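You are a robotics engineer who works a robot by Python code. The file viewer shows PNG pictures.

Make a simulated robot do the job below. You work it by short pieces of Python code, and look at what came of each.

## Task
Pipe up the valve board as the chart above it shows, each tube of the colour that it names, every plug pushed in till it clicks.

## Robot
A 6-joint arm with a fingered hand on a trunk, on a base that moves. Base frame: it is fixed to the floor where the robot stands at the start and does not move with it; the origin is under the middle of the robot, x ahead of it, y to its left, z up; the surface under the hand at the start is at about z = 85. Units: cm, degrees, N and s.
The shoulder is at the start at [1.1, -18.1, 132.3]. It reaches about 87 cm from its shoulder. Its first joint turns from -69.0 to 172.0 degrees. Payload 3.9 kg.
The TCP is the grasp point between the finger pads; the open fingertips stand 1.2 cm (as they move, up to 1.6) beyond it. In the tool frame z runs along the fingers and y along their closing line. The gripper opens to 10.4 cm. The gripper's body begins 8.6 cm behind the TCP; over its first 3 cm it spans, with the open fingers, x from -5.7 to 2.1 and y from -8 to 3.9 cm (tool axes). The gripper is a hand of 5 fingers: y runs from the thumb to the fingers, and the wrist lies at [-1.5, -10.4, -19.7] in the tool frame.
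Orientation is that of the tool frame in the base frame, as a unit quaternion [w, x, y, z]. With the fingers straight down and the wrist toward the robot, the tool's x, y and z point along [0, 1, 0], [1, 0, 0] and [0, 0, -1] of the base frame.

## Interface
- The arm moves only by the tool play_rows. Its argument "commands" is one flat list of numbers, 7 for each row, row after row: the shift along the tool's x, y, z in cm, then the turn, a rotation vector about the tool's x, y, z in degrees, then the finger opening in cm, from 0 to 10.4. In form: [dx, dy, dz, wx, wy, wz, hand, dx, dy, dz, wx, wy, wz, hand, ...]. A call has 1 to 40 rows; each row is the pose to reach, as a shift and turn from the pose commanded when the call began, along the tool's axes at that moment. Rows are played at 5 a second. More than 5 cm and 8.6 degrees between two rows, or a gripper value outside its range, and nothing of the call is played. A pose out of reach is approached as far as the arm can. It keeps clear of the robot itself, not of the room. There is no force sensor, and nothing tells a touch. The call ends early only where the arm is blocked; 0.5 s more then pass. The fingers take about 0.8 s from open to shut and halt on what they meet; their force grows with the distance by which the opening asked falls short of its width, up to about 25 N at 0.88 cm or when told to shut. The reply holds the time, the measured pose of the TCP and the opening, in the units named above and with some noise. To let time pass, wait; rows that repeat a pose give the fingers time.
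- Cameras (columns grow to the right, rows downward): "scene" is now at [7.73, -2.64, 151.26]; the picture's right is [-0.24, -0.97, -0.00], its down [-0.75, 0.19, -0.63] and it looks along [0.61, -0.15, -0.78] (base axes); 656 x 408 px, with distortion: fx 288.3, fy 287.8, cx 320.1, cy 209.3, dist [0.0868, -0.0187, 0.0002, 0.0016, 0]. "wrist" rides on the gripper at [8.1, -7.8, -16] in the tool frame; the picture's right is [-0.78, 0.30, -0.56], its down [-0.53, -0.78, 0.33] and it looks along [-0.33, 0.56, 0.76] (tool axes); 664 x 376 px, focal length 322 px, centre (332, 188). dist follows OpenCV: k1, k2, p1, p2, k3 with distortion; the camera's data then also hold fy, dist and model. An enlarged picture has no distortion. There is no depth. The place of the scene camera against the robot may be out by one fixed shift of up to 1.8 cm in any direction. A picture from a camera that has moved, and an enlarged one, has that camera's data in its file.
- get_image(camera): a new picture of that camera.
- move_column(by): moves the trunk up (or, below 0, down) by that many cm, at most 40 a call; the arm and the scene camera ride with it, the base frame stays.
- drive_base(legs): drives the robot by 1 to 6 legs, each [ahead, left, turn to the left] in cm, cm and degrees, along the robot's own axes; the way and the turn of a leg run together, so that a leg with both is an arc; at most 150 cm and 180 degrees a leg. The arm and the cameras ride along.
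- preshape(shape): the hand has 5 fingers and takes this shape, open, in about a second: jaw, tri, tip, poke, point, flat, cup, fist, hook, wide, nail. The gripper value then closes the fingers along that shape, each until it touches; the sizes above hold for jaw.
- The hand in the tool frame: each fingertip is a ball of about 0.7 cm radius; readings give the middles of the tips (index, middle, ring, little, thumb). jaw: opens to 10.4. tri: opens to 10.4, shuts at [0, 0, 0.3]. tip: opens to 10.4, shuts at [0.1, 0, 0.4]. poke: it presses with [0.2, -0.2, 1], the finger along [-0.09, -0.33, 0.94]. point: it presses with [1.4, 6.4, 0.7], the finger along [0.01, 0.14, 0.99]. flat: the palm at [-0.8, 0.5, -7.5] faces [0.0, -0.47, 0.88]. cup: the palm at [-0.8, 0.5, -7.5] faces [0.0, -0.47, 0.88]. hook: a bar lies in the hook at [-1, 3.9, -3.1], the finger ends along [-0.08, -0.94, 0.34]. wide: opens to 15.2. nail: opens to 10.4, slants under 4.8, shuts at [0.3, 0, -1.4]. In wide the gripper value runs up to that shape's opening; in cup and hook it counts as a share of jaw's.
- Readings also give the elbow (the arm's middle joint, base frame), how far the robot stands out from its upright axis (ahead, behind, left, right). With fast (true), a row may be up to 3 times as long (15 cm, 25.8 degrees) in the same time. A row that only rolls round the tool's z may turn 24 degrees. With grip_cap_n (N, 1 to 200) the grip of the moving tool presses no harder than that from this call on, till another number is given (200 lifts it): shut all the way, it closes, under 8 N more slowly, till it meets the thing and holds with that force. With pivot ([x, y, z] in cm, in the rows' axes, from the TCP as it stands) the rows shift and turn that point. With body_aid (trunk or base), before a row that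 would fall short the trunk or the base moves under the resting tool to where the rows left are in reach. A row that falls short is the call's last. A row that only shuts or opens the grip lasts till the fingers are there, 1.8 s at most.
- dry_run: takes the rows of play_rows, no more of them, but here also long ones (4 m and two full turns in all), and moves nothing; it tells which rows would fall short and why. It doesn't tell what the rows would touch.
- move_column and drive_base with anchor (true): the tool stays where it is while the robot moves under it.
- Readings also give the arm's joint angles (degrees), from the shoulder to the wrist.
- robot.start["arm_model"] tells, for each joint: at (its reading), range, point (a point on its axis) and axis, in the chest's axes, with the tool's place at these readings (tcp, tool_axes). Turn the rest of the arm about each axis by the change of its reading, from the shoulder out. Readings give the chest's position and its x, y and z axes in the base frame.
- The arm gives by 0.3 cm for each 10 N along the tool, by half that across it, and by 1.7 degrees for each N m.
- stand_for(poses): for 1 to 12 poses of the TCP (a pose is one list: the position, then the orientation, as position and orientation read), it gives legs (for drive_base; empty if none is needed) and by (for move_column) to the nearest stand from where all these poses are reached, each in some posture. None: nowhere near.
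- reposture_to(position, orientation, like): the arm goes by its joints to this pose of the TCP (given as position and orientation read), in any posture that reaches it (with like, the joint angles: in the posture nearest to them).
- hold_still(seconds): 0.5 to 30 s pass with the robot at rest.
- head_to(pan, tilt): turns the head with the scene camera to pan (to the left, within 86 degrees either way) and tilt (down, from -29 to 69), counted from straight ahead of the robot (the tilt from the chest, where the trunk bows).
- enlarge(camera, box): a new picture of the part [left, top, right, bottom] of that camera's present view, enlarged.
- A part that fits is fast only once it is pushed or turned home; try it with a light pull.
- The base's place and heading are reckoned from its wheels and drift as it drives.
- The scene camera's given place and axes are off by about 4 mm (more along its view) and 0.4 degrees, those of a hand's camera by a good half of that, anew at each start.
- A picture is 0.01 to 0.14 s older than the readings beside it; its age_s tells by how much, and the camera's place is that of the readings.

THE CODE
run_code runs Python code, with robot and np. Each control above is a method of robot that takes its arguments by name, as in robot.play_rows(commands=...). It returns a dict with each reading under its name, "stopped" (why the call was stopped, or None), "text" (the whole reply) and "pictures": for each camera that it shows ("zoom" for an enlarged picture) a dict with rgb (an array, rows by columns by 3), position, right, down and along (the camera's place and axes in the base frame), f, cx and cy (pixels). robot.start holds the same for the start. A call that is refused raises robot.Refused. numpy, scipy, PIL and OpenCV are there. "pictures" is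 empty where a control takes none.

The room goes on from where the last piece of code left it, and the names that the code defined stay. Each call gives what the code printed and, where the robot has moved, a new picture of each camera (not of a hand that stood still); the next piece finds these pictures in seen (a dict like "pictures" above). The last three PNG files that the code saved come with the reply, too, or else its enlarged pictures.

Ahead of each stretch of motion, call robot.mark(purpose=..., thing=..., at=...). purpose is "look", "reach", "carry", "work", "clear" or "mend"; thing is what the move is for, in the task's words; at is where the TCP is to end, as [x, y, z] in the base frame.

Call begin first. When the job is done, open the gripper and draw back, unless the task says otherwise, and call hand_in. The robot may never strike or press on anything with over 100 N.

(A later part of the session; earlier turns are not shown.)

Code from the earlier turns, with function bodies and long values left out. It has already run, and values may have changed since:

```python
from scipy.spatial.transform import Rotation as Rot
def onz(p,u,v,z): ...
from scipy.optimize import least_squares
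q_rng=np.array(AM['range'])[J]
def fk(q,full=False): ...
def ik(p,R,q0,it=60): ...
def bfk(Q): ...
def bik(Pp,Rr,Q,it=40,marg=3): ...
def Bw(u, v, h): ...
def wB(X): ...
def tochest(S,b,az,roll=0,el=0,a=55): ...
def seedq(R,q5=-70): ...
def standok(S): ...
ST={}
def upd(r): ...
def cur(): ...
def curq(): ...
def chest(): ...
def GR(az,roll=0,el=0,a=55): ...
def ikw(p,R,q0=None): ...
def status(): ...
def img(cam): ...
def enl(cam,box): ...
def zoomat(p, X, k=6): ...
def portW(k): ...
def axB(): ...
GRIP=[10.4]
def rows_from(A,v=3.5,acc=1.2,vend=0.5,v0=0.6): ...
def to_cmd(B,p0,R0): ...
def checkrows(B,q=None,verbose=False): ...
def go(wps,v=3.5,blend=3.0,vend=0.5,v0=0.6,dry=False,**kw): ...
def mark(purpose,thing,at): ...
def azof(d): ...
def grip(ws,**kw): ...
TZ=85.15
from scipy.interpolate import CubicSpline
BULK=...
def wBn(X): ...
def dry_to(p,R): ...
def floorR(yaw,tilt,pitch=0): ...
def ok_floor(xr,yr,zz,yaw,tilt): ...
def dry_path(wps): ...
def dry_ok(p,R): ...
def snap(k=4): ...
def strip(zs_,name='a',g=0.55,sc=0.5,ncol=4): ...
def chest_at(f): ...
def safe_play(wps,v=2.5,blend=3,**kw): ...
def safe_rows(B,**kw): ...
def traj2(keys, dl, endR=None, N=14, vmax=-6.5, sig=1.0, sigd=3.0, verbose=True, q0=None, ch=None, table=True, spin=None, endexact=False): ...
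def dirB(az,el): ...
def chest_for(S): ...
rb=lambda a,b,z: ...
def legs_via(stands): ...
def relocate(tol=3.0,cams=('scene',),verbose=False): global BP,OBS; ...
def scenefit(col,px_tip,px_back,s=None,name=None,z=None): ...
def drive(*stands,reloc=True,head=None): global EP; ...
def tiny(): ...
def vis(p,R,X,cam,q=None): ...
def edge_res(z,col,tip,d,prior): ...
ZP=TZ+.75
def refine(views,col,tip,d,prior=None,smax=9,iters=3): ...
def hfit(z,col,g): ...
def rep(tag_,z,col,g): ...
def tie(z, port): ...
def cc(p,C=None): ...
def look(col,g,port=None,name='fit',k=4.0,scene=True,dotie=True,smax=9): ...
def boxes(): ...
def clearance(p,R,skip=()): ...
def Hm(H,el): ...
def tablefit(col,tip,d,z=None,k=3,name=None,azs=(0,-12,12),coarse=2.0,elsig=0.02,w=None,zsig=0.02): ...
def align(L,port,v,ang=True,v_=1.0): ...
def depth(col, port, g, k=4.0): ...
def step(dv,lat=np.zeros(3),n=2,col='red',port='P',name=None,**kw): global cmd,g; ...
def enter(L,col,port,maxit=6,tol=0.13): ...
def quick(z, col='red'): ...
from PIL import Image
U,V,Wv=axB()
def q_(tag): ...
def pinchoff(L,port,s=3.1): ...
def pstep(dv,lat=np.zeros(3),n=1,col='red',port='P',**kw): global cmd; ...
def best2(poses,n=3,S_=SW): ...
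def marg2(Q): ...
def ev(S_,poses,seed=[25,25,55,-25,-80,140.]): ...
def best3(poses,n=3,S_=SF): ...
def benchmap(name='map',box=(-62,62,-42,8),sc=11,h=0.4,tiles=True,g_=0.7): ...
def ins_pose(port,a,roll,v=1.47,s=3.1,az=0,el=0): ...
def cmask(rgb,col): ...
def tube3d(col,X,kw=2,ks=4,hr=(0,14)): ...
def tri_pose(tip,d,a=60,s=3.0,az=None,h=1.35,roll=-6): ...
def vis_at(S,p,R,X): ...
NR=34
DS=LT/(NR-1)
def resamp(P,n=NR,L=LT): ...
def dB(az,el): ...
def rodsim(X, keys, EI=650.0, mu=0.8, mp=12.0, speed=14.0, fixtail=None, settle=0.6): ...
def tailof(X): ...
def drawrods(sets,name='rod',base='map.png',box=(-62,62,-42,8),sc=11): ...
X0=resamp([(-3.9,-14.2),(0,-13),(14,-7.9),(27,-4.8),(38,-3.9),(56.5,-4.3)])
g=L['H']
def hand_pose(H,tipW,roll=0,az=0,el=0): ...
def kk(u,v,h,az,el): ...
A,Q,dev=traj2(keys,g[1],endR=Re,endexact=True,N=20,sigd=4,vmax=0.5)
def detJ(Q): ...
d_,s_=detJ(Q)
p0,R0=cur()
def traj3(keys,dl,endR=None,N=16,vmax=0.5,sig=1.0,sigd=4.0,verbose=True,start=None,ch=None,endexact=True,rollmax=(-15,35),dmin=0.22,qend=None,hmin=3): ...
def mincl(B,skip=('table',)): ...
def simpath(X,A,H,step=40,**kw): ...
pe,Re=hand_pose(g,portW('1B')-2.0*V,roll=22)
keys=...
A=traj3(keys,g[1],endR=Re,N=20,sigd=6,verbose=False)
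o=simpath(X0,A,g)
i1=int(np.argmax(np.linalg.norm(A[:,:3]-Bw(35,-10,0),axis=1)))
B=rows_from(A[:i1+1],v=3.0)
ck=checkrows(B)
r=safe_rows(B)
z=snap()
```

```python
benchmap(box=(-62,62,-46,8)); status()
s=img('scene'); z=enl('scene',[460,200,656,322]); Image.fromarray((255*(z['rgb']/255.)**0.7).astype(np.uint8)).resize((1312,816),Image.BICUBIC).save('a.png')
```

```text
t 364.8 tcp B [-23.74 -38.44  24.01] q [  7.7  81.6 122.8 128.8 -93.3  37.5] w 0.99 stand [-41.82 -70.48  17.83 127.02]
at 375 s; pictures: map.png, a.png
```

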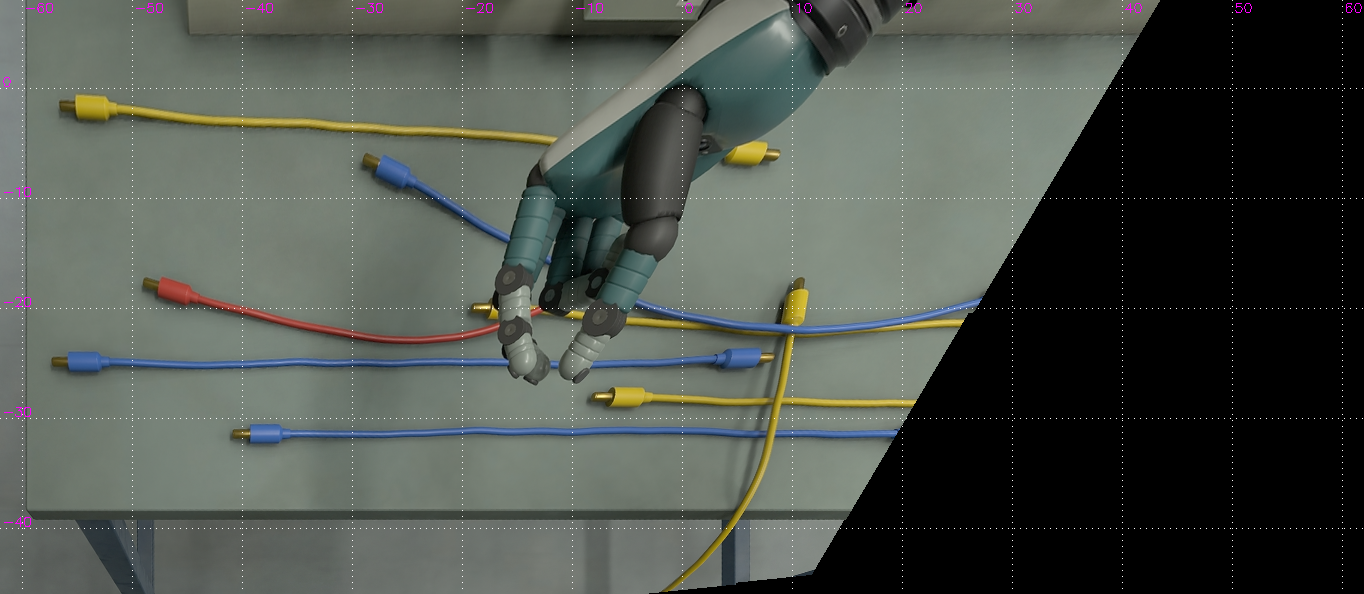

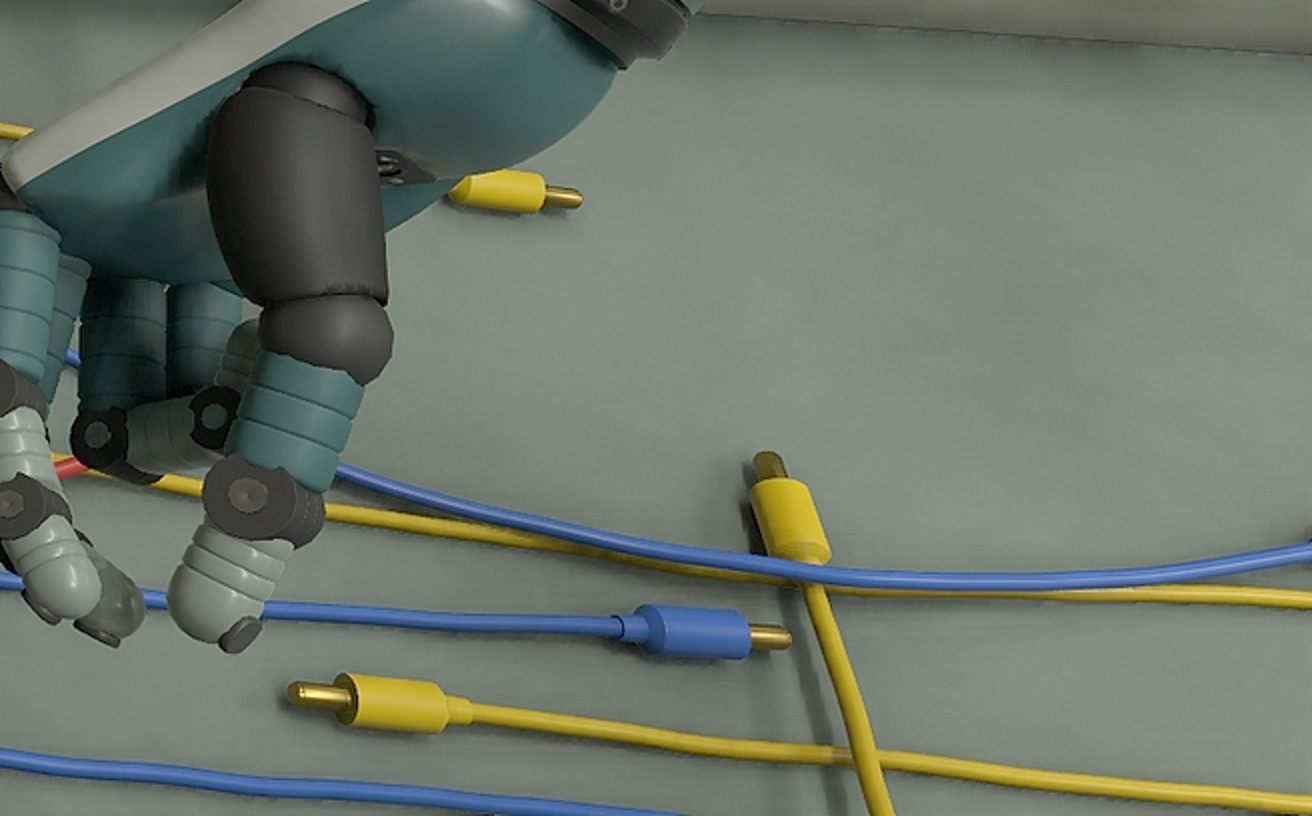

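```python
tY=Bw(10.4,-17.7,0.75); dY=dirB(-9,0)
Rg=GR(-9,0,0,58); hov=tY-3.1*dY-6.5*Rg[:,2]
mark('mend','yellow tube plug',hov)
r=upd(robot.preshape(shape='tip')); GRIP[0]=10.4
dn=np.array([np.sin(np.radians(58)),0,np.cos(np.radians(58))])
A=traj3([(Bw(-8,-30,18),dirB(50,0)),(hov,dY)],dn,endR=Rg,N=12,sigd=15,sig=2.5,rollmax=(-15,50))
A[:,7]=np.interp(np.arange(len(A)),[0,len(A)*0.7],[10.4,2.8])
B=rows_from(A,v=4.2); ck=checkrows(B); print(len(B),ck,mincl(B)); assert ck['margin']>3
r=safe_rows(B)
t_,d_,sc=tablefit('yellow',tY,dY,name='fit',elsig=0.2,zsig=0.1)
```

```text
Traceback (most recent call last):
  File "code167", line 7, in <module>
    A=traj3([(Bw(-8,-30,18),dirB(50,0)),(hov,dY)],dn,endR=Rg,N=12,sigd=15,sig=2.5,rollmax=(-15,50))
  File "code164", line 16, in traj3
    assert best_ is not None,'end unreachable'; qe=best_
           ^^^^^^^^^^^^^^^^^
AssertionError: end unreachable
at 376 s; pictures: scene, wrist
```

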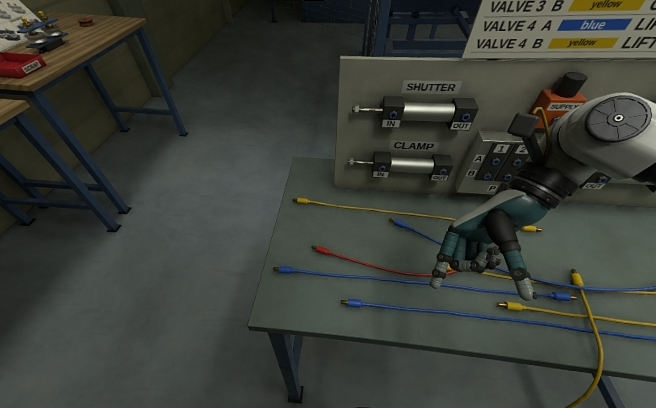

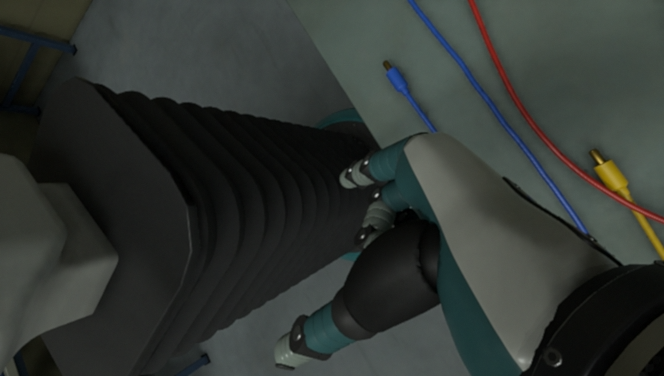

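```python
c,C=chest()
for az in (-9,0):
  for a in (55,62):
    for nm,back in (('grasp',0.35),('hov',6.5)):
        Rg=GR(az,0,0,a); p=tY-3.1*dY-back*Rg[:,2]; Rc=C.T@Rg; out=[]
        for sd in (seedq(Rc),[25,40,60,0,-85,140.],[0,60,80,40,-70,120.],[10,20,90,-30,-70,100.]):
            q,e=ik(C.T@(p-c),Rc,np.array(sd,float))
            if e<0.1 and not any(np.abs(q-o[0]).max()<3 for o in out): out.append((q.round(0),round(detJ(q)[0][0],2)))
        print(az,a,nm,out if out else (q.round(0),round(e,2)))
```

```text
-9 55 grasp [(array([-32.,  64.,  99.,   6., -71., 161.]), np.float64(-0.29))]
-9 55 hov (array([-44.,  77., 115.,  17., -82., 172.]), np.float64(6.55))
-9 62 grasp [(array([-28.,  64.,  99.,  13., -75., 152.]), np.float64(-0.3))]
-9 62 hov (array([-48.,  89., 115.,  31., -77., 172.]), np.float64(7.57))
0 55 grasp (array([-51.,  81., 100.,   6., -58., 172.]), np.float64(0.49))
0 55 hov (array([-48.,  78., 115.,  13., -72., 172.]), np.float64(10.38))
0 62 grasp (array([-46.,  80., 100.,  16., -61., 166.]), np.float64(0.31))
0 62 hov (array([-49.,  87., 116.,  27., -71., 170.]), np.float64(11.33))
at 376 s; pictures: none, as the robot has not moved
```

```python
def marg3(Q):
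    return np.minimum(marg2(Q),(-detJ(Q)[0]-0.15)*100)
def ev(S_,poses):
    M=[];QQ=[]
    for ps in poses:
        T=[tochest(S,*ps) for S in S_]; Pp=np.array([t[0] for t in T]); Rr=np.array([t[1] for t in T]); mb=np.full(len(S_),-999.); Qb=np.zeros((len(S_),6))
        for sd in ([25,30,65,-10,-80,np.clip(110-ps[1]*0.9,-150,160)],[5,60,80,80,-60,np.clip(110-ps[1]*1.2,-150,160)]):
            Q,e=bik(Pp,Rr,np.tile(np.array(sd,float),(len(S_),1)),it=30,marg=0); m=np.where(e<0.1,marg3(Q),-50-e); k=m>mb; mb[k]=m[k]; Qb[k]=Q[k]
        M.append(mb); QQ.append(Qb)
    return np.array(M),np.array(QQ)
SN=np.array([S for S in [(u,v,h,z) for u in (-48,-42,-36,-30,-24) for v in (-65,-70.5,-76) for h in range(-18,19,6) for z in (127,135)] if standok(S)],float)
poses=[(np.array([10,-20.8,1]),-9,0,0,57),(np.array([9.5,-24,6.5]),-9,0,0,57),(np.array([-6.9,-2,12]),0,38,0,57),(np.array([0,-12,63]),0,0,80,57),(np.array([19,-10,62]),0,0,80,57),(np.array([6,-28,36]),0,0,75,57)]
M,QQ=ev(SN,poses); m=M[:3].min(0)
for i in np.argsort(-m)[:12]:
    p,R=ins_pose('1B',57,38,v=-0.4); print(SN[i],M[:,i].round(0),vis_at(SN[i],p,R,portW('1B')-0.7*V))
```

```text
[-42.  -70.5   6.  135. ] [ 46.  44.  43.  22. -52. -69.] (0.2, 13, 40)
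[-36.  -70.5   6.  135. ] [ 44.  39.  37.  32.   0. -68.] (-3.1, 13, 37)
[-36.  -70.5  12.  135. ] [ 39.  36.  37.  23. -59. -66.] (-3.3, 13, 35)
[-30. -76.  12. 135.] [ 42.  35.  36.  28.   3. -60.] (-3.9, 13, 37)
[-42. -76.  12. 127.] [ 44.  34.  35.  31.  16. -67.] (-1.9, 0, 34)
[-42.  -70.5   0.  127. ] [ 45.  33.  33.  41.  21. -62.] (0.2, 0, 30)
[-48.  -70.5   6.  127. ] [ 49.  33.  34.  30.  12. -70.] (0.9, 0, 32)
[-36. -76.  18. 135.] [ 36.  33.  41.  13. -58. -66.] (-1.8, 13, 41)
[-48.  -70.5   0.  127. ] [ 51.  40.  32.  38.  11. -65.] (0.7, 0, 34)
[-42.  -70.5   0.  135. ] [ 44.  46.  32.  30.  10. -71.] (0.4, 13, 37)
[-36. -65.   6. 135.] [ 43.  37.  32.  24. -59. -67.] (-4.4, 13, 30)
[-30.  -70.5  12.  135. ] [ 41.  32.  35.  32. -57. -63.] (-6.2, 13, 33)
at 376 s; pictures: none, as the robot has not moved
```

```python
mark('mend','yellow tube plug',hov)
drive((-41.8,-70.5,0))
tY=Bw(10.4,-17.7,0.75); dY=dirB(-9,0); U,V,Wv=axB()
Rg=GR(-9,0,0,57); hov=tY-3.1*dY-6.0*Rg[:,2]
dn=np.array([np.sin(np.radians(57)),0,np.cos(np.radians(57))])
A=traj3([(Bw(-3,-32,17),dirB(45,0)),(hov,dY)],dn,endR=Rg,N=12,sigd=20,sig=3,rollmax=(-15,55))
A[:,7]=np.interp(np.arange(len(A)),[0,len(A)*0.7],[10.4,2.8])
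B=rows_from(A,v=4.2); ck=checkrows(B); print(len(B),ck,mincl(B,skip=()))
```

```text
shift [0.05 0.21] 0.11 n 16 res 0.02
stand [-41.78 -70.59   0.21 127.14]
[-15. -46.  24.] az 112 el 16 roll 43 [  6.  84. 123. 130. -91.  36.] det -0.21
[-12. -41.  22.] az 97 el 3 roll 49 [  8.  80. 121. 114. -94.  51.] det -0.22
[ -8. -37.  19.] az 79 el -10 roll 45 [  9.  75. 120.  95. -96.  66.] det -0.22
[ -4. -32.  17.] az 58 el -17 roll 34 [  8.  68. 120.  73. -97.  79.] det -0.23
[  0. -28.  13.] az 34 el -17 roll 22 [  6.  58. 117.  47. -95.  91.] det -0.3
[  6. -25.   9.] az 9 el -9 roll 11 [  4.  45. 110.  18. -90. 103.] det -0.52
[  9. -24.   6.] az -9 el 0 roll 0 [  5.  31.  99. -12. -82. 114.] det -0.86
20 {'margin': 18.6, 'maxstep': 9.7, 'arm_clear': 19.8, 'q': array([  5.,  31.,  99., -12., -82., 114.])} (4.7, 'table', 0)
at 380 s; pictures: scene, wrist, 1130_zoom.png, 1131_zoom.png, 1132_zoom.png
```

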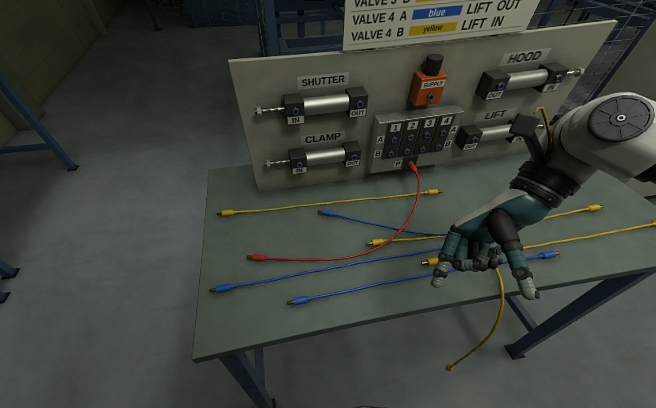

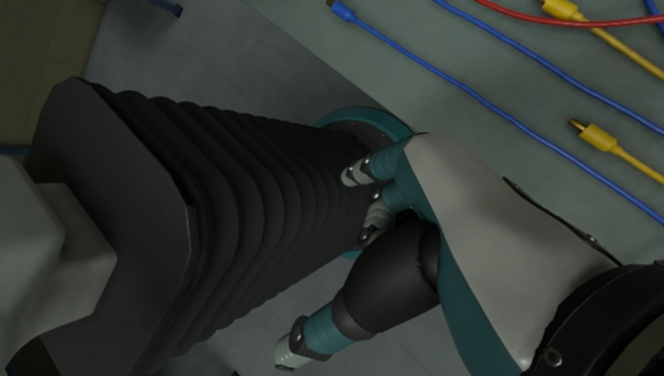

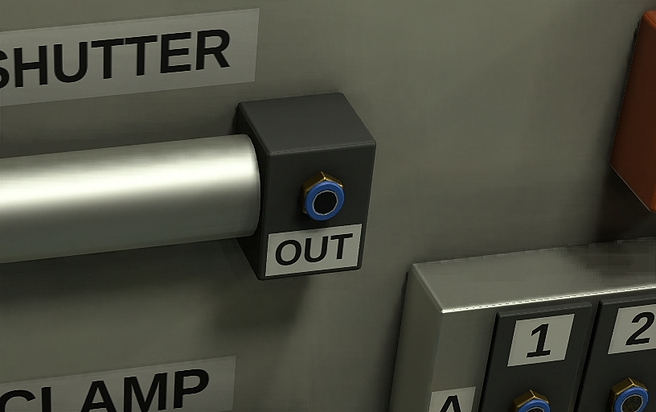

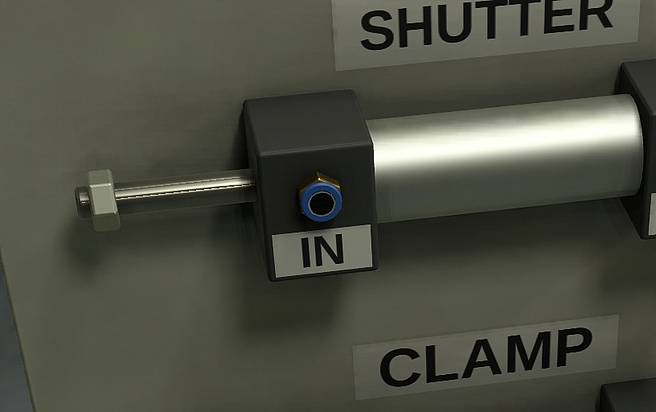

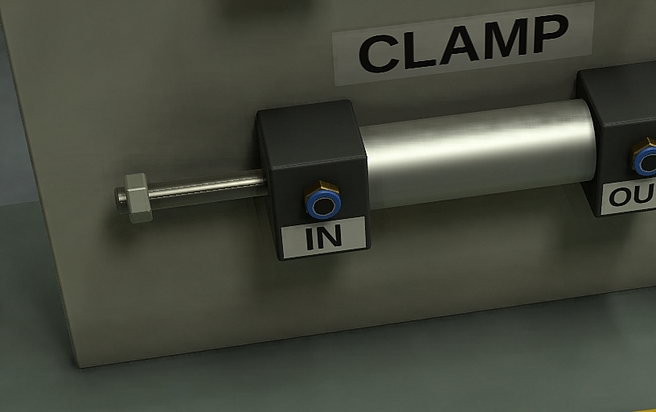

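```python
r=safe_rows(B)
t_,d_,sc=tablefit('yellow',tY,dY,name='fit',elsig=0.2,zsig=0.1)
s=img('scene'); z=zoomat(s,t_-2*d_,6); Image.fromarray((255*(z['rgb']/255.)**0.7).astype(np.uint8)).save('a.png')
```

```text
20 rows; err uvh [ 0.11  0.16 -0.02] ang 0.27 w 2.43 tcp [  9.51 -23.83   5.76]
plug [ 10.53 -17.66   0.72] az -11.9 el -4.0 score 1.0
at 389 s; pictures: scene, wrist, fit.png, a.png
```

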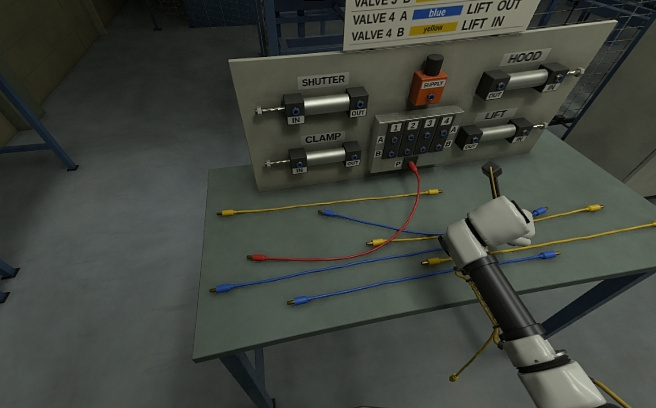

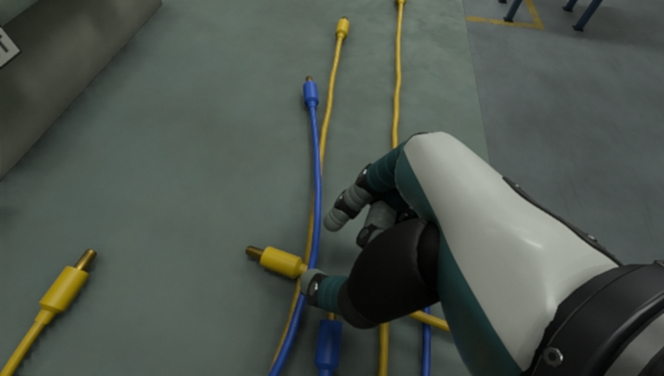

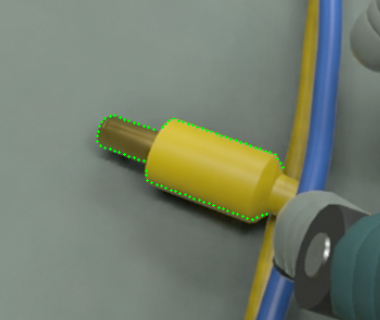

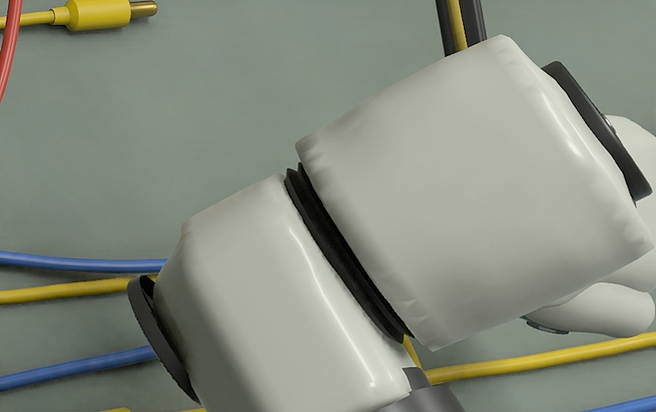

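```python
def tip_pose(tip,d,a=58,s=3.1,az=None,hmin=1.08,roll=0):
    Rg=GR(azof(d) if az is None else az,roll,0,a); G=tip-s*d; p=G-Rg@np.array([0.08,0,0.35]); p[2]=max(p[2],TZ+hmin)
    return p,Rg
pg,Rg=tip_pose(t_,d_,a=60,s=3.05); print(wB(pg))
go([(pg+[0,0,2.0]-0.5*dY,Rg,2.6),(pg+[0,0,0.1],Rg,2.6)],v=1.5,vend=0.25,blend=1.2)
t2,d2,sc=tablefit('yellow',t_,d_,name='fit',k=4,azs=(0,),coarse=0.8,elsig=0.1,zsig=0.04)
p,R=cur(); print('tcp',wB(p),'tool tip',R.T@(t2-p),R.T@d2, 'tips',ST['fingertips']); pg,Rg=tip_pose(t2,d2,a=60,s=3.05); print('corr',R.T@(pg-p),wB(pg))
```

```text
[  9.85 -20.88   1.2 ]
5 rows; err uvh [ 0.29 -0.05 -0.07] ang 0.23 w 2.42 tcp [ 10.14 -20.93   1.23]
plug [ 10.61 -17.67   0.64] az -12.0 el -4.9 score 0.77
tcp [ 10.08 -20.83   1.15] tool tip [ 2.51 -0.15  2.04] [ 0.82 -0.    0.57] tips [[0.06, 1.95, 0.36], [-0.87, -0.44, -4.71], [-2.55, -0.72, -5.46], [-3.61, -0.75, -6.19], [-0.03, -2.08, 0.32]]
corr [-0.07 -0.14 -0.05] [  9.93 -20.88   1.17]
at 390 s; pictures: scene, wrist, fit.png
```

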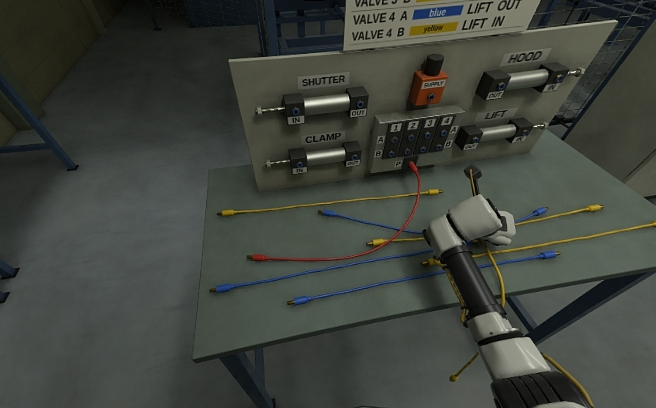

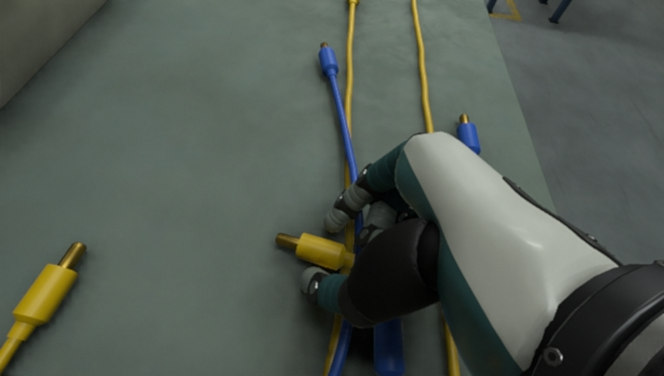

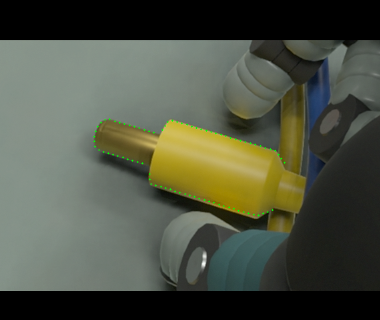

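```python
g=(R.T@(t2-p),R.T@d2); Z=[]
for cap in (5,10,16,25):
    r=grip([0],grip_cap_n=cap); Z.append(snap()); print(cap,r['fingertips'][0],r['fingertips'][4],r['grip_width'],wB(np.array(r['position'])))
    tl,dl,sc=rep(str(cap),Z[-1],'yellow',g)
    if abs(r['fingertips'][0][1]-r['fingertips'][4][1])<1.9: break
strip(Z,sc=0.55,ncol=4)
```

```text
5 [0.11, 1.23, 0.41] [-0.08, -1.27, 0.32] 0.8 [ 10.1  -20.95   1.26]
5 t 391.4 tip [ 2.58 -0.19  1.56] s 2.7 out -0.63 a 51.1 yaw 2.6 sc 0.7 w 0.8
10 [0.14, 1.12, 0.52] [-0.02, -1.19, 0.38] 0.59 [ 10.11 -20.95   1.27]
10 t 392.4 tip [ 2.62 -0.25  1.57] s 2.74 out -0.62 a 51.5 yaw 1.3 sc 0.7 w 0.59
16 [0.11, 1.22, 0.44] [-0.02, -1.17, 0.24] 0.66 [ 10.12 -20.94   1.27]
16 t 393.1 tip [ 2.6  -0.24  1.56] s 2.72 out -0.63 a 51.4 yaw 1.1 sc 0.67 w 0.66
25 [0.11, 1.22, 0.44] [-0.02, -1.17, 0.24] 0.61 [ 10.12 -20.94   1.28]
25 t 393.5 tip [ 2.61 -0.26  1.55] s 2.72 out -0.64 a 51.5 yaw 0.9 sc 0.65 w 0.61
at 394 s; pictures: scene, wrist, a.png
```

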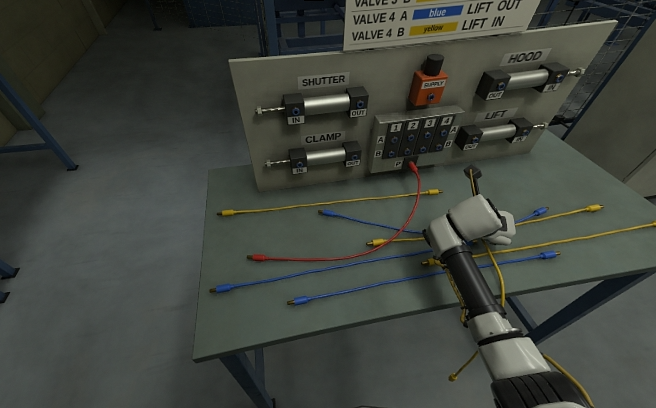

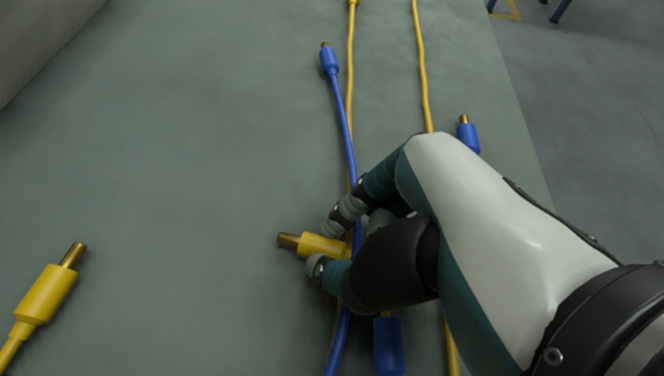

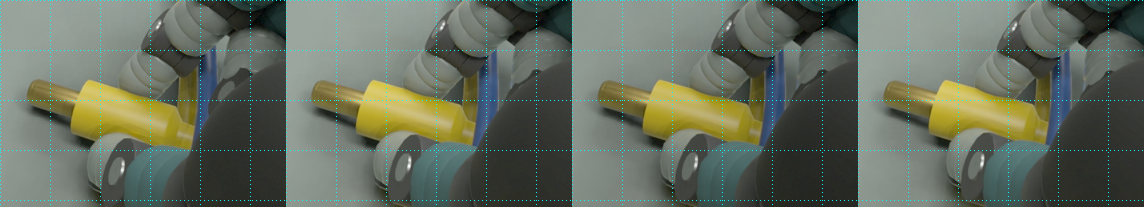

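```python
g=(np.array([2.53,-0.12,2.05]),np.array([np.sin(np.radians(55)),0,np.cos(np.radians(55))]))
X0=resamp([(10.6,-17.7,0.7),(9.8,-22,1),(8,-32,1),(7,-38,1),(6,-44,-5),(6,-45,-20),(6,-45,-40)])
keysU=[kk(8,-14,3,10,8),kk(2,-9,9,25,28),kk(0,-9,17,15,50),kk(0,-10,30,10,68),kk(1,-11,45,10,78),kk(3,-12,58,10,82),kk(6,-12,68,10,84)]
AU=traj3(keysU,g[1],endexact=False,N=16,sigd=4,rollmax=(-25,40),vmax=0.0)
BU=rows_from(AU,v=2.6); BU[:,7]=0; ck=checkrows(BU); print(len(BU),ck,mincl(BU))
o=simpath(X0,AU,g); print([tailof(x).tolist() for x in o[3::3]],tailof(o[-1]))
qU=ck['q']
pe,Re=hand_pose(g,portW('1B')-2.0*V,roll=40)
keysD=[kk(20,-9,67,0,84),kk(19,-11,62,0,84),kk(13,-21,50,0,85),kk(5,-28,38,0,80),kk(-3,-26,26,0,58),kk(-7,-15,16,0,22),kk(-7,-7,12.5,0,4),(pe,V)]
AD=traj3(keysD,g[1],endR=Re,N=22,sigd=5,start=qU,rollmax=(-30,45),vmax=0.0)
o2=simpath(o[-1],AD,g,speed=12); print([tailof(x).tolist() for x in o2[3::4]],tailof(o2[-1]),o2[-1][:,1].min().round(1),min(x[:,1].min() for x in o2).round(1)); drawrods([o2[-1],o2[14]],box=(-62,62,-46,8))
```

```text
[ 10. -21.   1.] az -12 el -5 roll 0 [ 14.  25.  82. -19. -76. 112.] det -1.17
[  8. -17.   3.] az 7 el 9 roll -5 [  7.  27.  83. -21. -49. 113.] det -0.85
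[  3. -12.   9.] az 18 el 29 roll -3 [  6.  27.  85. -20. -29. 122.] det -0.5
[  0. -11.  17.] az 15 el 48 roll 6 [  7.  29.  90. -17. -21. 138.] det -0.32
[  0. -11.  26.] az 8 el 61 roll 10 [  9.  34.  96. -16. -20. 151.] det -0.25
[  0. -11.  36.] az 7 el 70 roll 8 [ 13.  40. 100. -15. -21. 159.] det -0.22
[  1. -11.  46.] az 9 el 77 roll 4 [ 21.  43. 102. -13. -25. 159.] det -0.24
[  3. -12.  56.] az 15 el 83 roll 1 [ 33.  43. 102.  -9. -30. 153.] det -0.31
[  6. -13.  64.] az 13 el 88 roll 0 [ 47.  41.  98.  -5. -35. 144.] det -0.42
34 {'margin': 12.2, 'maxstep': 5.9, 'arm_clear': 14.3, 'q': array([ 47.,  41.,  98.,  -5., -35., 144.])} (7.0, 'portP', 4)
[[7.9, -32.2, -46.2, -175.5], [2.0, -10.5, 21.1, -20.0], [12.6, -25.4, 0.3, -32.5], [13.4, -31.4, 0.3, -139.0], [9.6, -23.1, 0.4, -160.0]] [   7.6  -17.9    0.3 -161.1]
[  6. -13.  64.] az 15 el 87 roll 0 [ 47.  41.  98.  -5. -35. 144.] det -0.42
[ 14. -11.  64.] az -19 el 85 roll 2 [ 54.  39.  82. -20. -33. 148.] det -0.49
[ 19. -12.  61.] az -22 el 81 roll 2 [ 55.  39.  75. -36. -38. 154.] det -0.61
[ 17. -14.  55.] az -18 el 77 roll -1 [ 45.  37.  82. -51. -52. 159.] det -0.79
[ 14. -20.  49.] az -18 el 75 roll -4 [ 33.  35.  92. -62. -66. 160.] det -0.88
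[ 10. -24.  43.] az -17 el 73 roll -7 [ 20.  32. 102. -69. -75. 160.] det -0.82
[  5. -27.  37.] az -15 el 68 roll -7 [  6.  28. 113. -71. -76. 160.] det -0.66
[  1. -28.  30.] az -12 el 59 roll -5 [ -5.  22. 121. -64. -68. 157.] det -0.48
[ -3. -26.  23.] az -8 el 46 roll 1 [ -9.  16. 125. -49. -62. 143.] det -0.39
[ -6. -21.  17.] az -5 el 32 roll 9 [ -0.  12. 120. -29. -66. 125.] det -0.54
[ -7. -13.  13.] az -2 el 16 roll 21 [ 18.  13. 104.  -8. -78. 112.] det -0.96
[-7. -5. 12.] az 0 el 0 roll 40 [ 42.  17.  74.  14. -88. 107.] det -1.33
[[7.7, -17.7, 0.3, 123.1], [7.7, -17.7, 0.3, 111.9], [7.7, -17.7, 0.3, 112.9], [7.7, -17.7, 0.3, 112.9], [7.7, -17.7, 0.3, 113.0]] [  7.7 -17.6   0.3 111. ] -26.2 -31.4
at 394 s; pictures: rod.png
```

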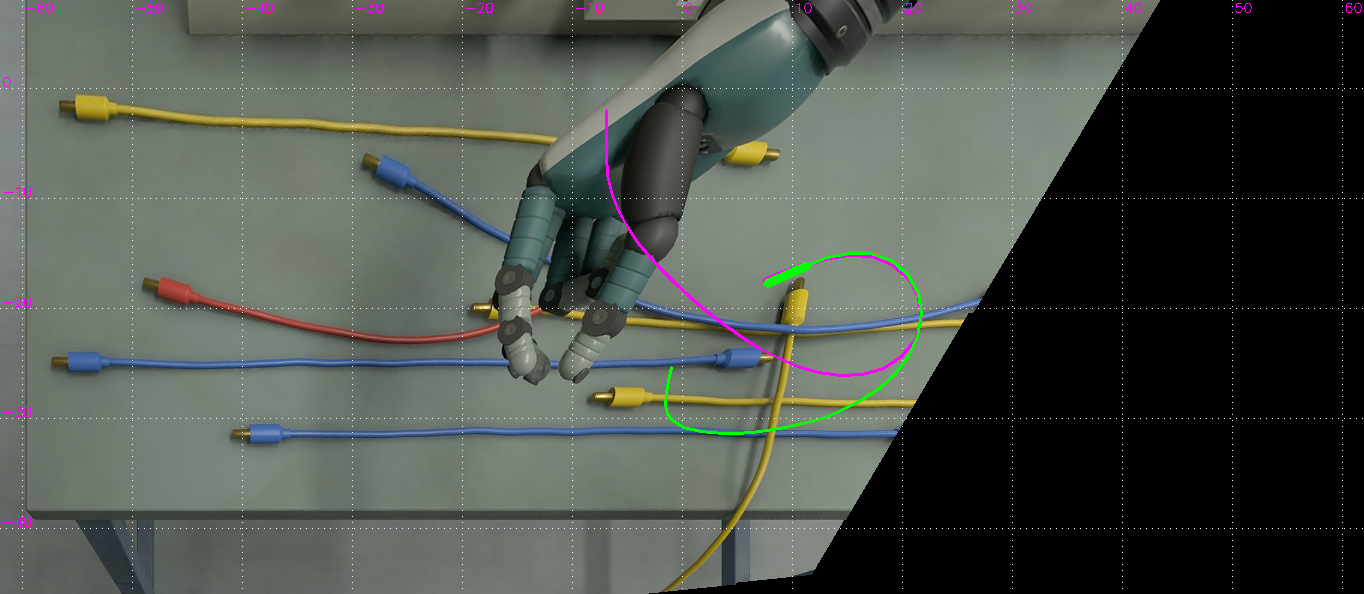

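```python
keysU=[kk(8,-14,3,10,8),kk(2,-9,9,25,28),kk(0,-9,17,15,50),kk(0,-10,30,10,68),kk(1,-11,45,10,78),kk(3,-12,58,10,82),kk(6,-12,70,10,84)]
AU=traj3(keysU,g[1],endexact=False,N=16,sigd=4,rollmax=(-25,40),vmax=0.0,verbose=False)
BU=rows_from(AU,v=2.6); BU[:,7]=0; ck=checkrows(BU); print(len(BU),ck,mincl(BU)); qU=ck['q']
Xh=np.c_[np.full(NR,6.),np.full(NR,-12.),70-np.arange(NR)*DS]; Xh[:,1]-=np.arange(NR)*1e-3
res_=[]
for kd in ([kk(27,-7,69,0,84),kk(25,-10,66,0,84),kk(17,-20,56,0,85),kk(7,-29,42,0,80),kk(-3,-29,29,0,60),kk(-7,-16,17,0,24)],
           [kk(30,-9,69,0,84),kk(27,-12,66,0,84),kk(16,-21,55,0,85),kk(4,-28,41,0,78),kk(-5,-26,27,0,55),kk(-7,-15,16,0,22)]):
    AD=traj3(kd+[kk(-7,-7,12.5,0,4),(pe,V)],g[1],endR=Re,N=22,sigd=5,start=qU,rollmax=(-30,45),vmax=0.0,verbose=len(res_)==1)
    o2=simpath(Xh,AD,g,speed=12); print([tailof(x).tolist() for x in o2[3::4]],tailof(o2[-1]),o2[-1][:,1].min().round(1),min(x[:,1].min() for x in o2).round(1)); res_.append(o2[-1])
drawrods(res_,box=(-62,62,-46,8))
```

```text
35 {'margin': 12.1, 'maxstep': 5.8, 'arm_clear': 14.3, 'q': array([ 52.,  38.,  97.,  -7., -39., 140.])} (7.0, 'portP', 4)
[[18.9, -10.0, 0.4, 79.8], [19.4, -10.0, 0.3, 27.3], [19.6, -9.9, 0.3, 2.9], [19.6, -9.9, 0.3, 2.9], [19.6, -9.9, 0.3, 2.9]] [19.7 -9.9  0.3  2.5] -31.0 -35.7
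[  6. -13.  66.] az 9 el 88 roll 0 [ 52.  38.  97.  -7. -39. 140.] det -0.49
[ 16. -11.  66.] az -5 el 86 roll 1 [ 60.  39.  76. -20. -30. 144.] det -0.48
[ 25. -11.  65.] az -27 el 82 roll 3 [ 67.  41.  60. -32. -28. 150.] det -0.44
[ 26. -13.  62.] az -26 el 78 roll 1 [ 62.  41.  62. -45. -37. 156.] det -0.61
[ 21. -17.  57.] az -18 el 77 roll -3 [ 47.  40.  78. -57. -56. 160.] det -0.86
[ 14. -22.  50.] az -15 el 76 roll -6 [ 31.  37.  94. -65. -71. 160.] det -0.86
[  8. -26.  43.] az -12 el 74 roll -7 [ 15.  33. 109. -69. -76. 160.] det -0.69
[  2. -28.  36.] az -11 el 66 roll -6 [  1.  26. 122. -66. -71. 157.] det -0.47
[ -3. -27.  27.] az -8 el 51 roll -1 [ -8.  17. 128. -53. -63. 144.] det -0.35
[ -6. -23.  20.] az -5 el 37 roll 8 [ -3.  12. 125. -33. -65. 127.] det -0.44
[ -7. -14.  13.] az -2 el 18 roll 20 [ 15.  13. 107. -10. -76. 114.] det -0.89
[-7. -5. 12.] az 0 el 0 roll 40 [ 42.  17.  74.  14. -88. 107.] det -1.33
[[20.5, -11.0, 0.9, 77.5], [21.8, -11.2, 0.3, 34.9], [22.0, -11.2, 0.3, -11.3], [22.0, -11.2, 0.3, -11.3], [22.0, -11.2, 0.3, -11.3]] [ 22.1 -11.2   0.3 -11.8] -31.2 -34.1
at 394 s; pictures: rod.png
```

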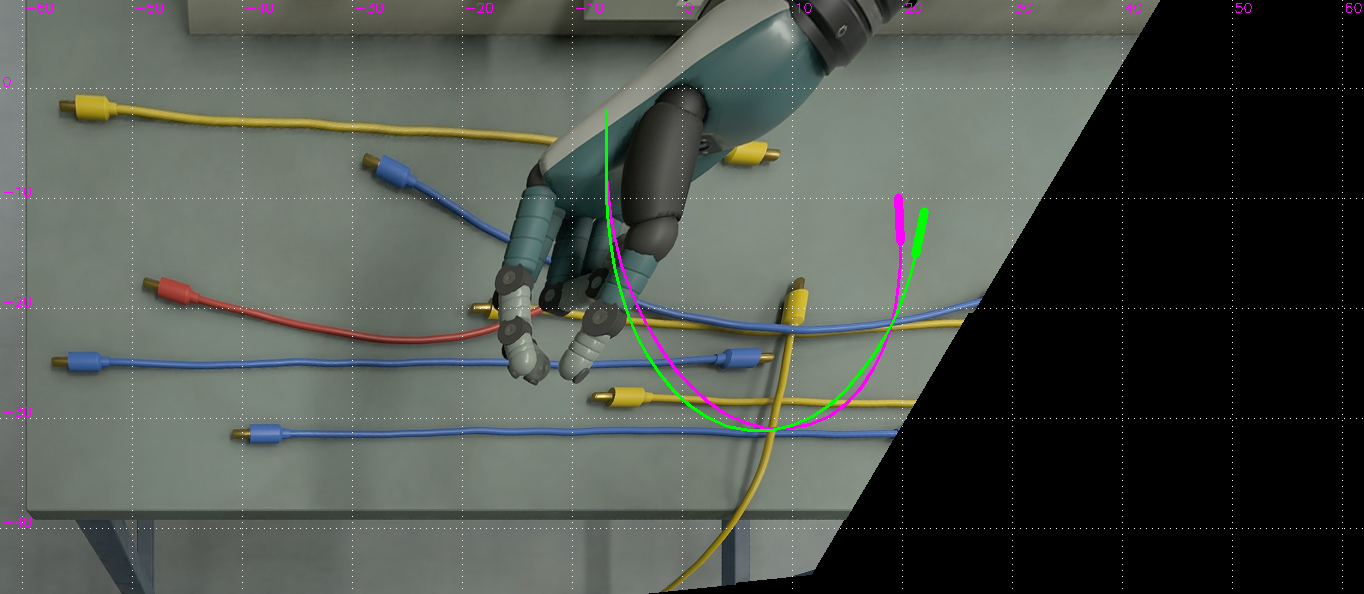

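```python
mark('mend','yellow tube',AU[-1,:3])
i1=int(np.argmax(AU[:,2]>TZ+24))
B=rows_from(AU[:i1+1],v=2.4,v0=0.3,acc=0.5,vend=1.0); B[:,7]=0
r=safe_rows(B); print(r['fingertips'][0],r['fingertips'][4])
z=snap(); rep('mid',z,'yellow',g); strip([Z[-1],z],sc=0.7)
```

```text
21 rows; err uvh [-0.22 -0.03  0.16] ang 0.37 w 0.0 tcp [ -0.14 -10.74  24.18]
[0.5, -1.2, -0.32] [-0.59, 0.59, -0.23]
mid t 398.2 tip [ 2.12 -0.1   1.3 ] s 2.25 out 0.04 a 66.2 yaw -0.0 sc 0.0 w 0.0
at 399 s; pictures: scene, wrist, a.png
```

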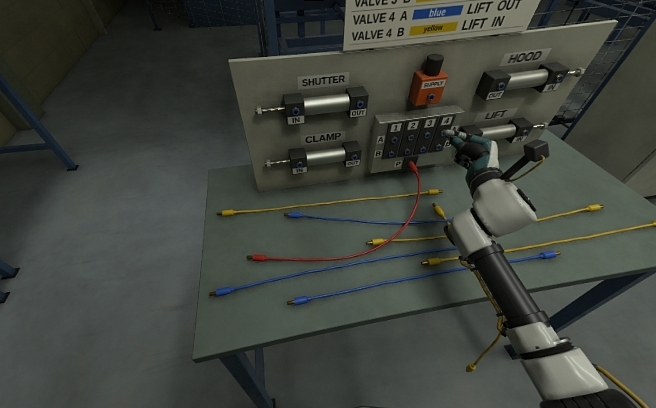

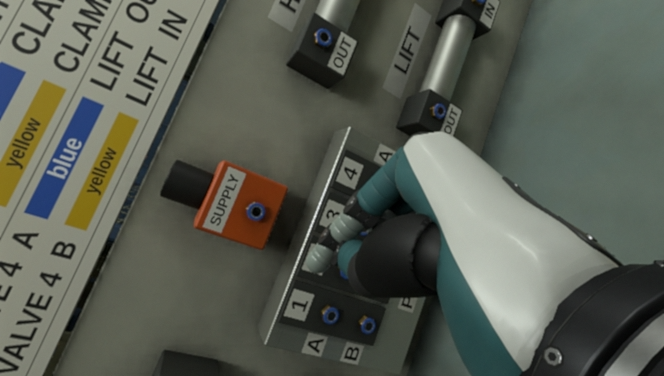

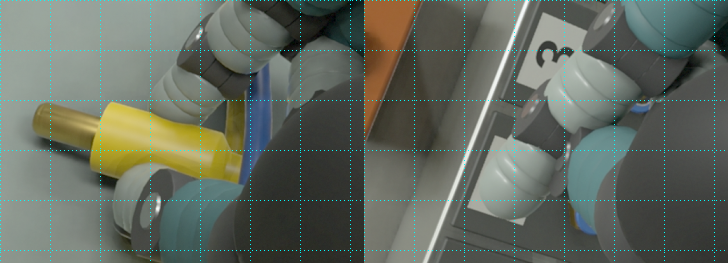

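```python
s=img('scene'); z=enl('scene',[350,160,514,262]); Image.fromarray((255*(z['rgb']/255.)**0.7).astype(np.uint8)).resize((1312,816),Image.BICUBIC).save('a.png'); status(); print(wB(onz(cc(s),434,205,ZP)),wB(onz(cc(s),443,218,ZP)))
```

```text
t 398.2 tcp B [ -0.14 -10.74  24.18] q [  8.1  32.4  96.4 -15.1 -21.  146.6] w 0.0 stand [-41.78 -70.59   0.21 127.08]
[  3.5  -11.12   0.75] [  3.56 -16.1    0.75]
at 400 s; pictures: a.png
```

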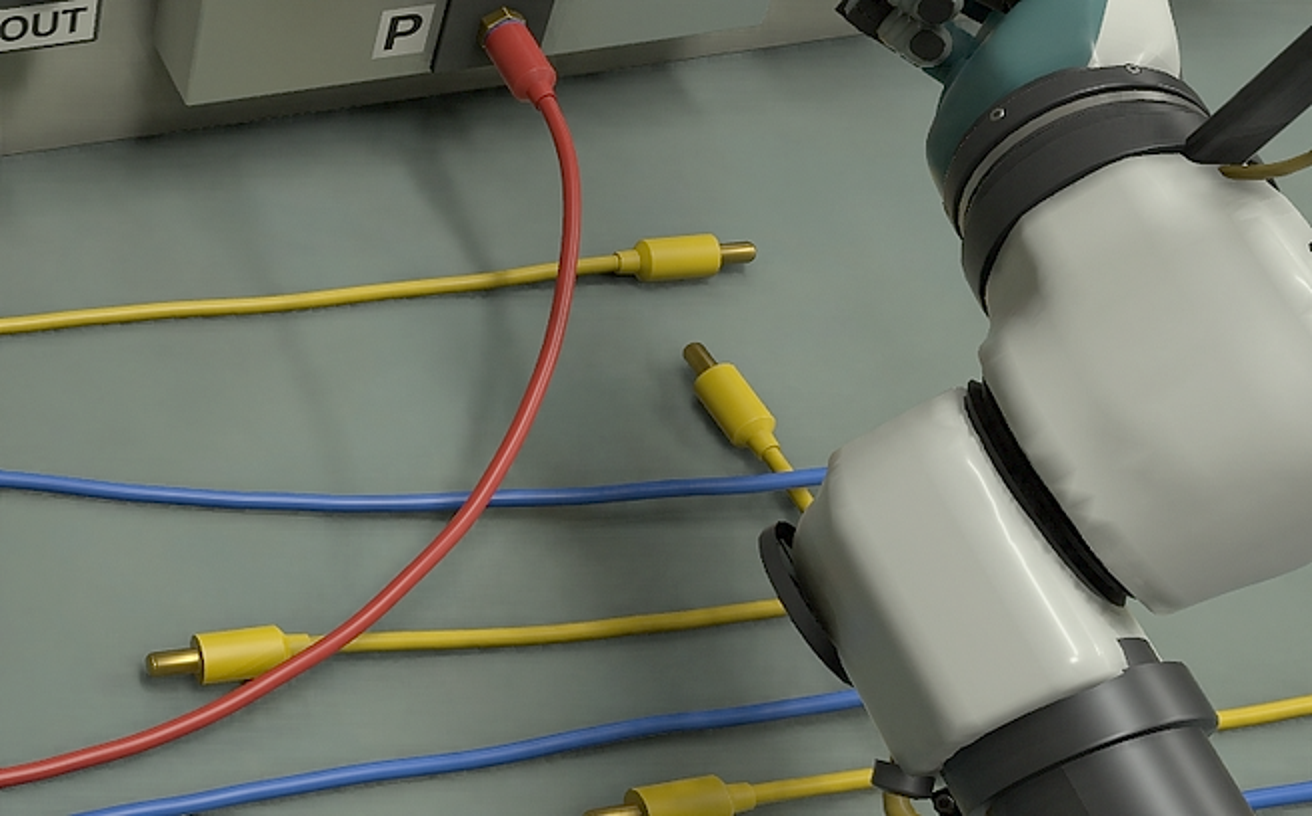

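```python
tY,dY,zs=scenefit('yellow',(434,205),(443,218),s)
Rg=GR(azof(dY),-5,0,73); hov=tY-3.0*dY-5.0*Rg[:,2]
mark('mend','yellow tube plug',hov)
r=upd(robot.preshape(shape='tri')); GRIP[0]=10.4
dn=np.array([np.sin(np.radians(73)),0,np.cos(np.radians(73))])
A=traj3([(Bw(2,-15,14),dirB(0,20)),(hov,dY)],dn,endR=Rg,N=10,sigd=25,sig=3,rollmax=(-15,55),vmax=1.0)
A[:,7]=np.interp(np.arange(len(A)),[0,len(A)*0.7],[10.4,2.8])
B=rows_from(A,v=4.0); ck=checkrows(B); print(len(B),ck,mincl(B,skip=()))
pg,_=tri_pose(tY,dY,a=73,h=1.2,roll=-5); print(clearance(pg,Rg,skip=('table',)))
for S in [(-41.8,-70.6,0,127),(-41.8,-70.6,10,127),(-48,-70.6,0,127),(-52,-70.6,6,127)]:
    for a,roll in ((68,22),(68,27),(72,22)):
        p,R=ins_pose('1B',a,roll,v=-0.4); print(S,a,roll,vis_at(S,p,R,portW('1B')-0.7*V),clearance(p+2*V,R,skip=('port1B',))[0])
tiny()
```

```text
plug [  3.9  -10.59   0.75] az 3.6 score 0.73
[ -0. -11.  24.] az -11 el 74 roll 9 [  8.  33.  96. -16. -20. 148.] det -0.27
[  0. -11.  21.] az 5 el 64 roll 4 [  9.  28.  99. -20. -36. 135.] det -0.49
[  1. -12.  18.] az 7 el 51 roll 0 [ 11.  24. 100. -23. -51. 123.] det -0.7
[  2. -13.  15.] az 5 el 36 roll -4 [ 15.  20.  97. -25. -64. 110.] det -0.91
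[  3. -14.  11.] az 4 el 19 roll -6 [ 21.  17.  89. -26. -74.  98.] det -1.16
[  4. -15.   6.] az 4 el 0 roll -5 [ 28.  15.  77. -26. -82.  86.] det -1.38
14 {'margin': 25.7, 'maxstep': 7.4, 'arm_clear': 17.8, 'q': array([ 28.,  15.,  77., -26., -82.,  86.])} (4.2, 'table', 0)
[(8.9, 'port1A', 'cam'), (8.9, 'port2A', 'cam')]
(-41.8, -70.6, 0, 127) 68 22 (-4.1, 1, 29) (1.4, 'port1A', 1)
(-41.8, -70.6, 0, 127) 68 27 (-1.0, 15, 28) (1.0, 'supply', 'cam')
(-41.8, -70.6, 0, 127) 72 22 (-4.4, 15, 28) (1.2, 'port1A', 1)
(-41.8, -70.6, 10, 127) 68 22 (-3.5, 14, 21) (1.4, 'port1A', 1)
(-41.8, -70.6, 10, 127) 68 27 (-0.0, 14, 21) (1.0, 'supply', 'cam')
(-41.8, -70.6, 10, 127) 72 22 (-2.7, 1, 20) (1.2, 'port1A', 1)
(-48, -70.6, 0, 127) 68 22 (-2.2, 15, 30) (1.4, 'port1A', 1)
(-48, -70.6, 0, 127) 68 27 (-0.4, 15, 27) (1.0, 'supply', 'cam')
(-48, -70.6, 0, 127) 72 22 (-3.4, 15, 20) (1.2, 'port1A', 1)
(-52, -70.6, 6, 127) 68 22 (-0.3, 15, 33) (1.4, 'port1A', 1)
(-52, -70.6, 6, 127) 68 27 (1.5, 15, 29) (1.0, 'supply', 'cam')
(-52, -70.6, 6, 127) 72 22 (-1.7, 15, 24) (1.2, 'port1A', 1)
at 401 s; pictures: scene, wrist
```

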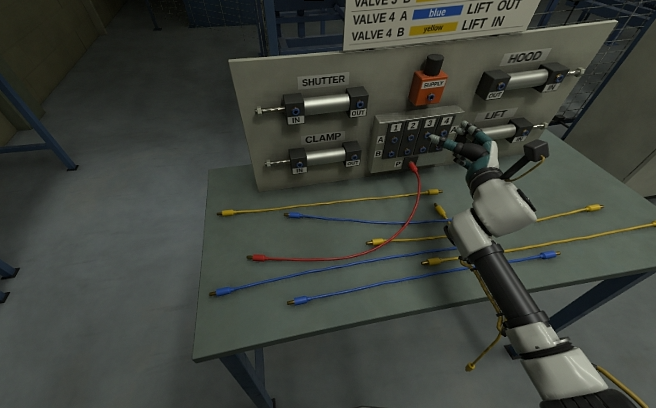

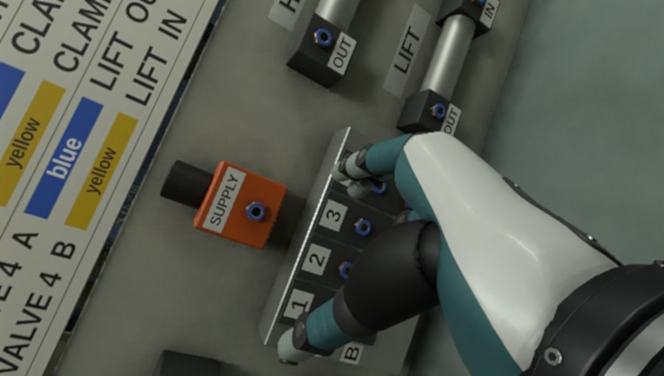

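```python
r=safe_rows(B)
t_,d_,sc=tablefit('yellow',tY,dY,elsig=0.1,zsig=0.03)
pg,Rg=tri_pose(t_,d_,a=73,h=1.22,roll=-5,s=2.95)
go([(pg+[0,0,1.5],Rg,2.5),(pg,Rg,2.5)],v=1.5,vend=0.2,blend=1.0)
t2,d2,sc=tablefit('yellow',t_,d_,name='fit',k=4,azs=(0,),coarse=0.8,elsig=0.1,zsig=0.03)
p,R=cur(); print('tcp',wB(p),'tool tip',R.T@(t2-p),R.T@d2, 'tips',ST['fingertips']); pg,Rg=tri_pose(t2,d2,a=73,h=1.22,roll=-5,s=2.95); print('corr',R.T@(pg-p),wB(pg))
```

```text
14 rows; err uvh [-0.02  0.14 -0.07] ang 0.35 w 2.67 tcp [  3.75 -14.93   5.44]
plug [  3.91 -10.61   0.73] az 3.4 el -1.1 score 0.73
4 rows; err uvh [ 0.24 -0.07  0.05] ang 0.54 w 2.47 tcp [  4.31 -13.73   1.27]
plug [  4.06 -10.65   0.6 ] az 0.6 el -5.8 score 0.84
tcp [  4.23 -13.64   1.23] tool tip [ 2.68 -0.03  1.48] [0.92 0.05 0.39] tips [[0.77, 1.86, 0.42], [-0.87, 1.99, 0.35], [-2.43, -0.75, -5.47], [-3.7, -0.87, -6.12], [0.0, -2.0, 0.3]]
corr [-0.03 -0.17 -0.02] [  4.07 -13.68   1.22]
at 406 s; pictures: scene, wrist, fit.png
```

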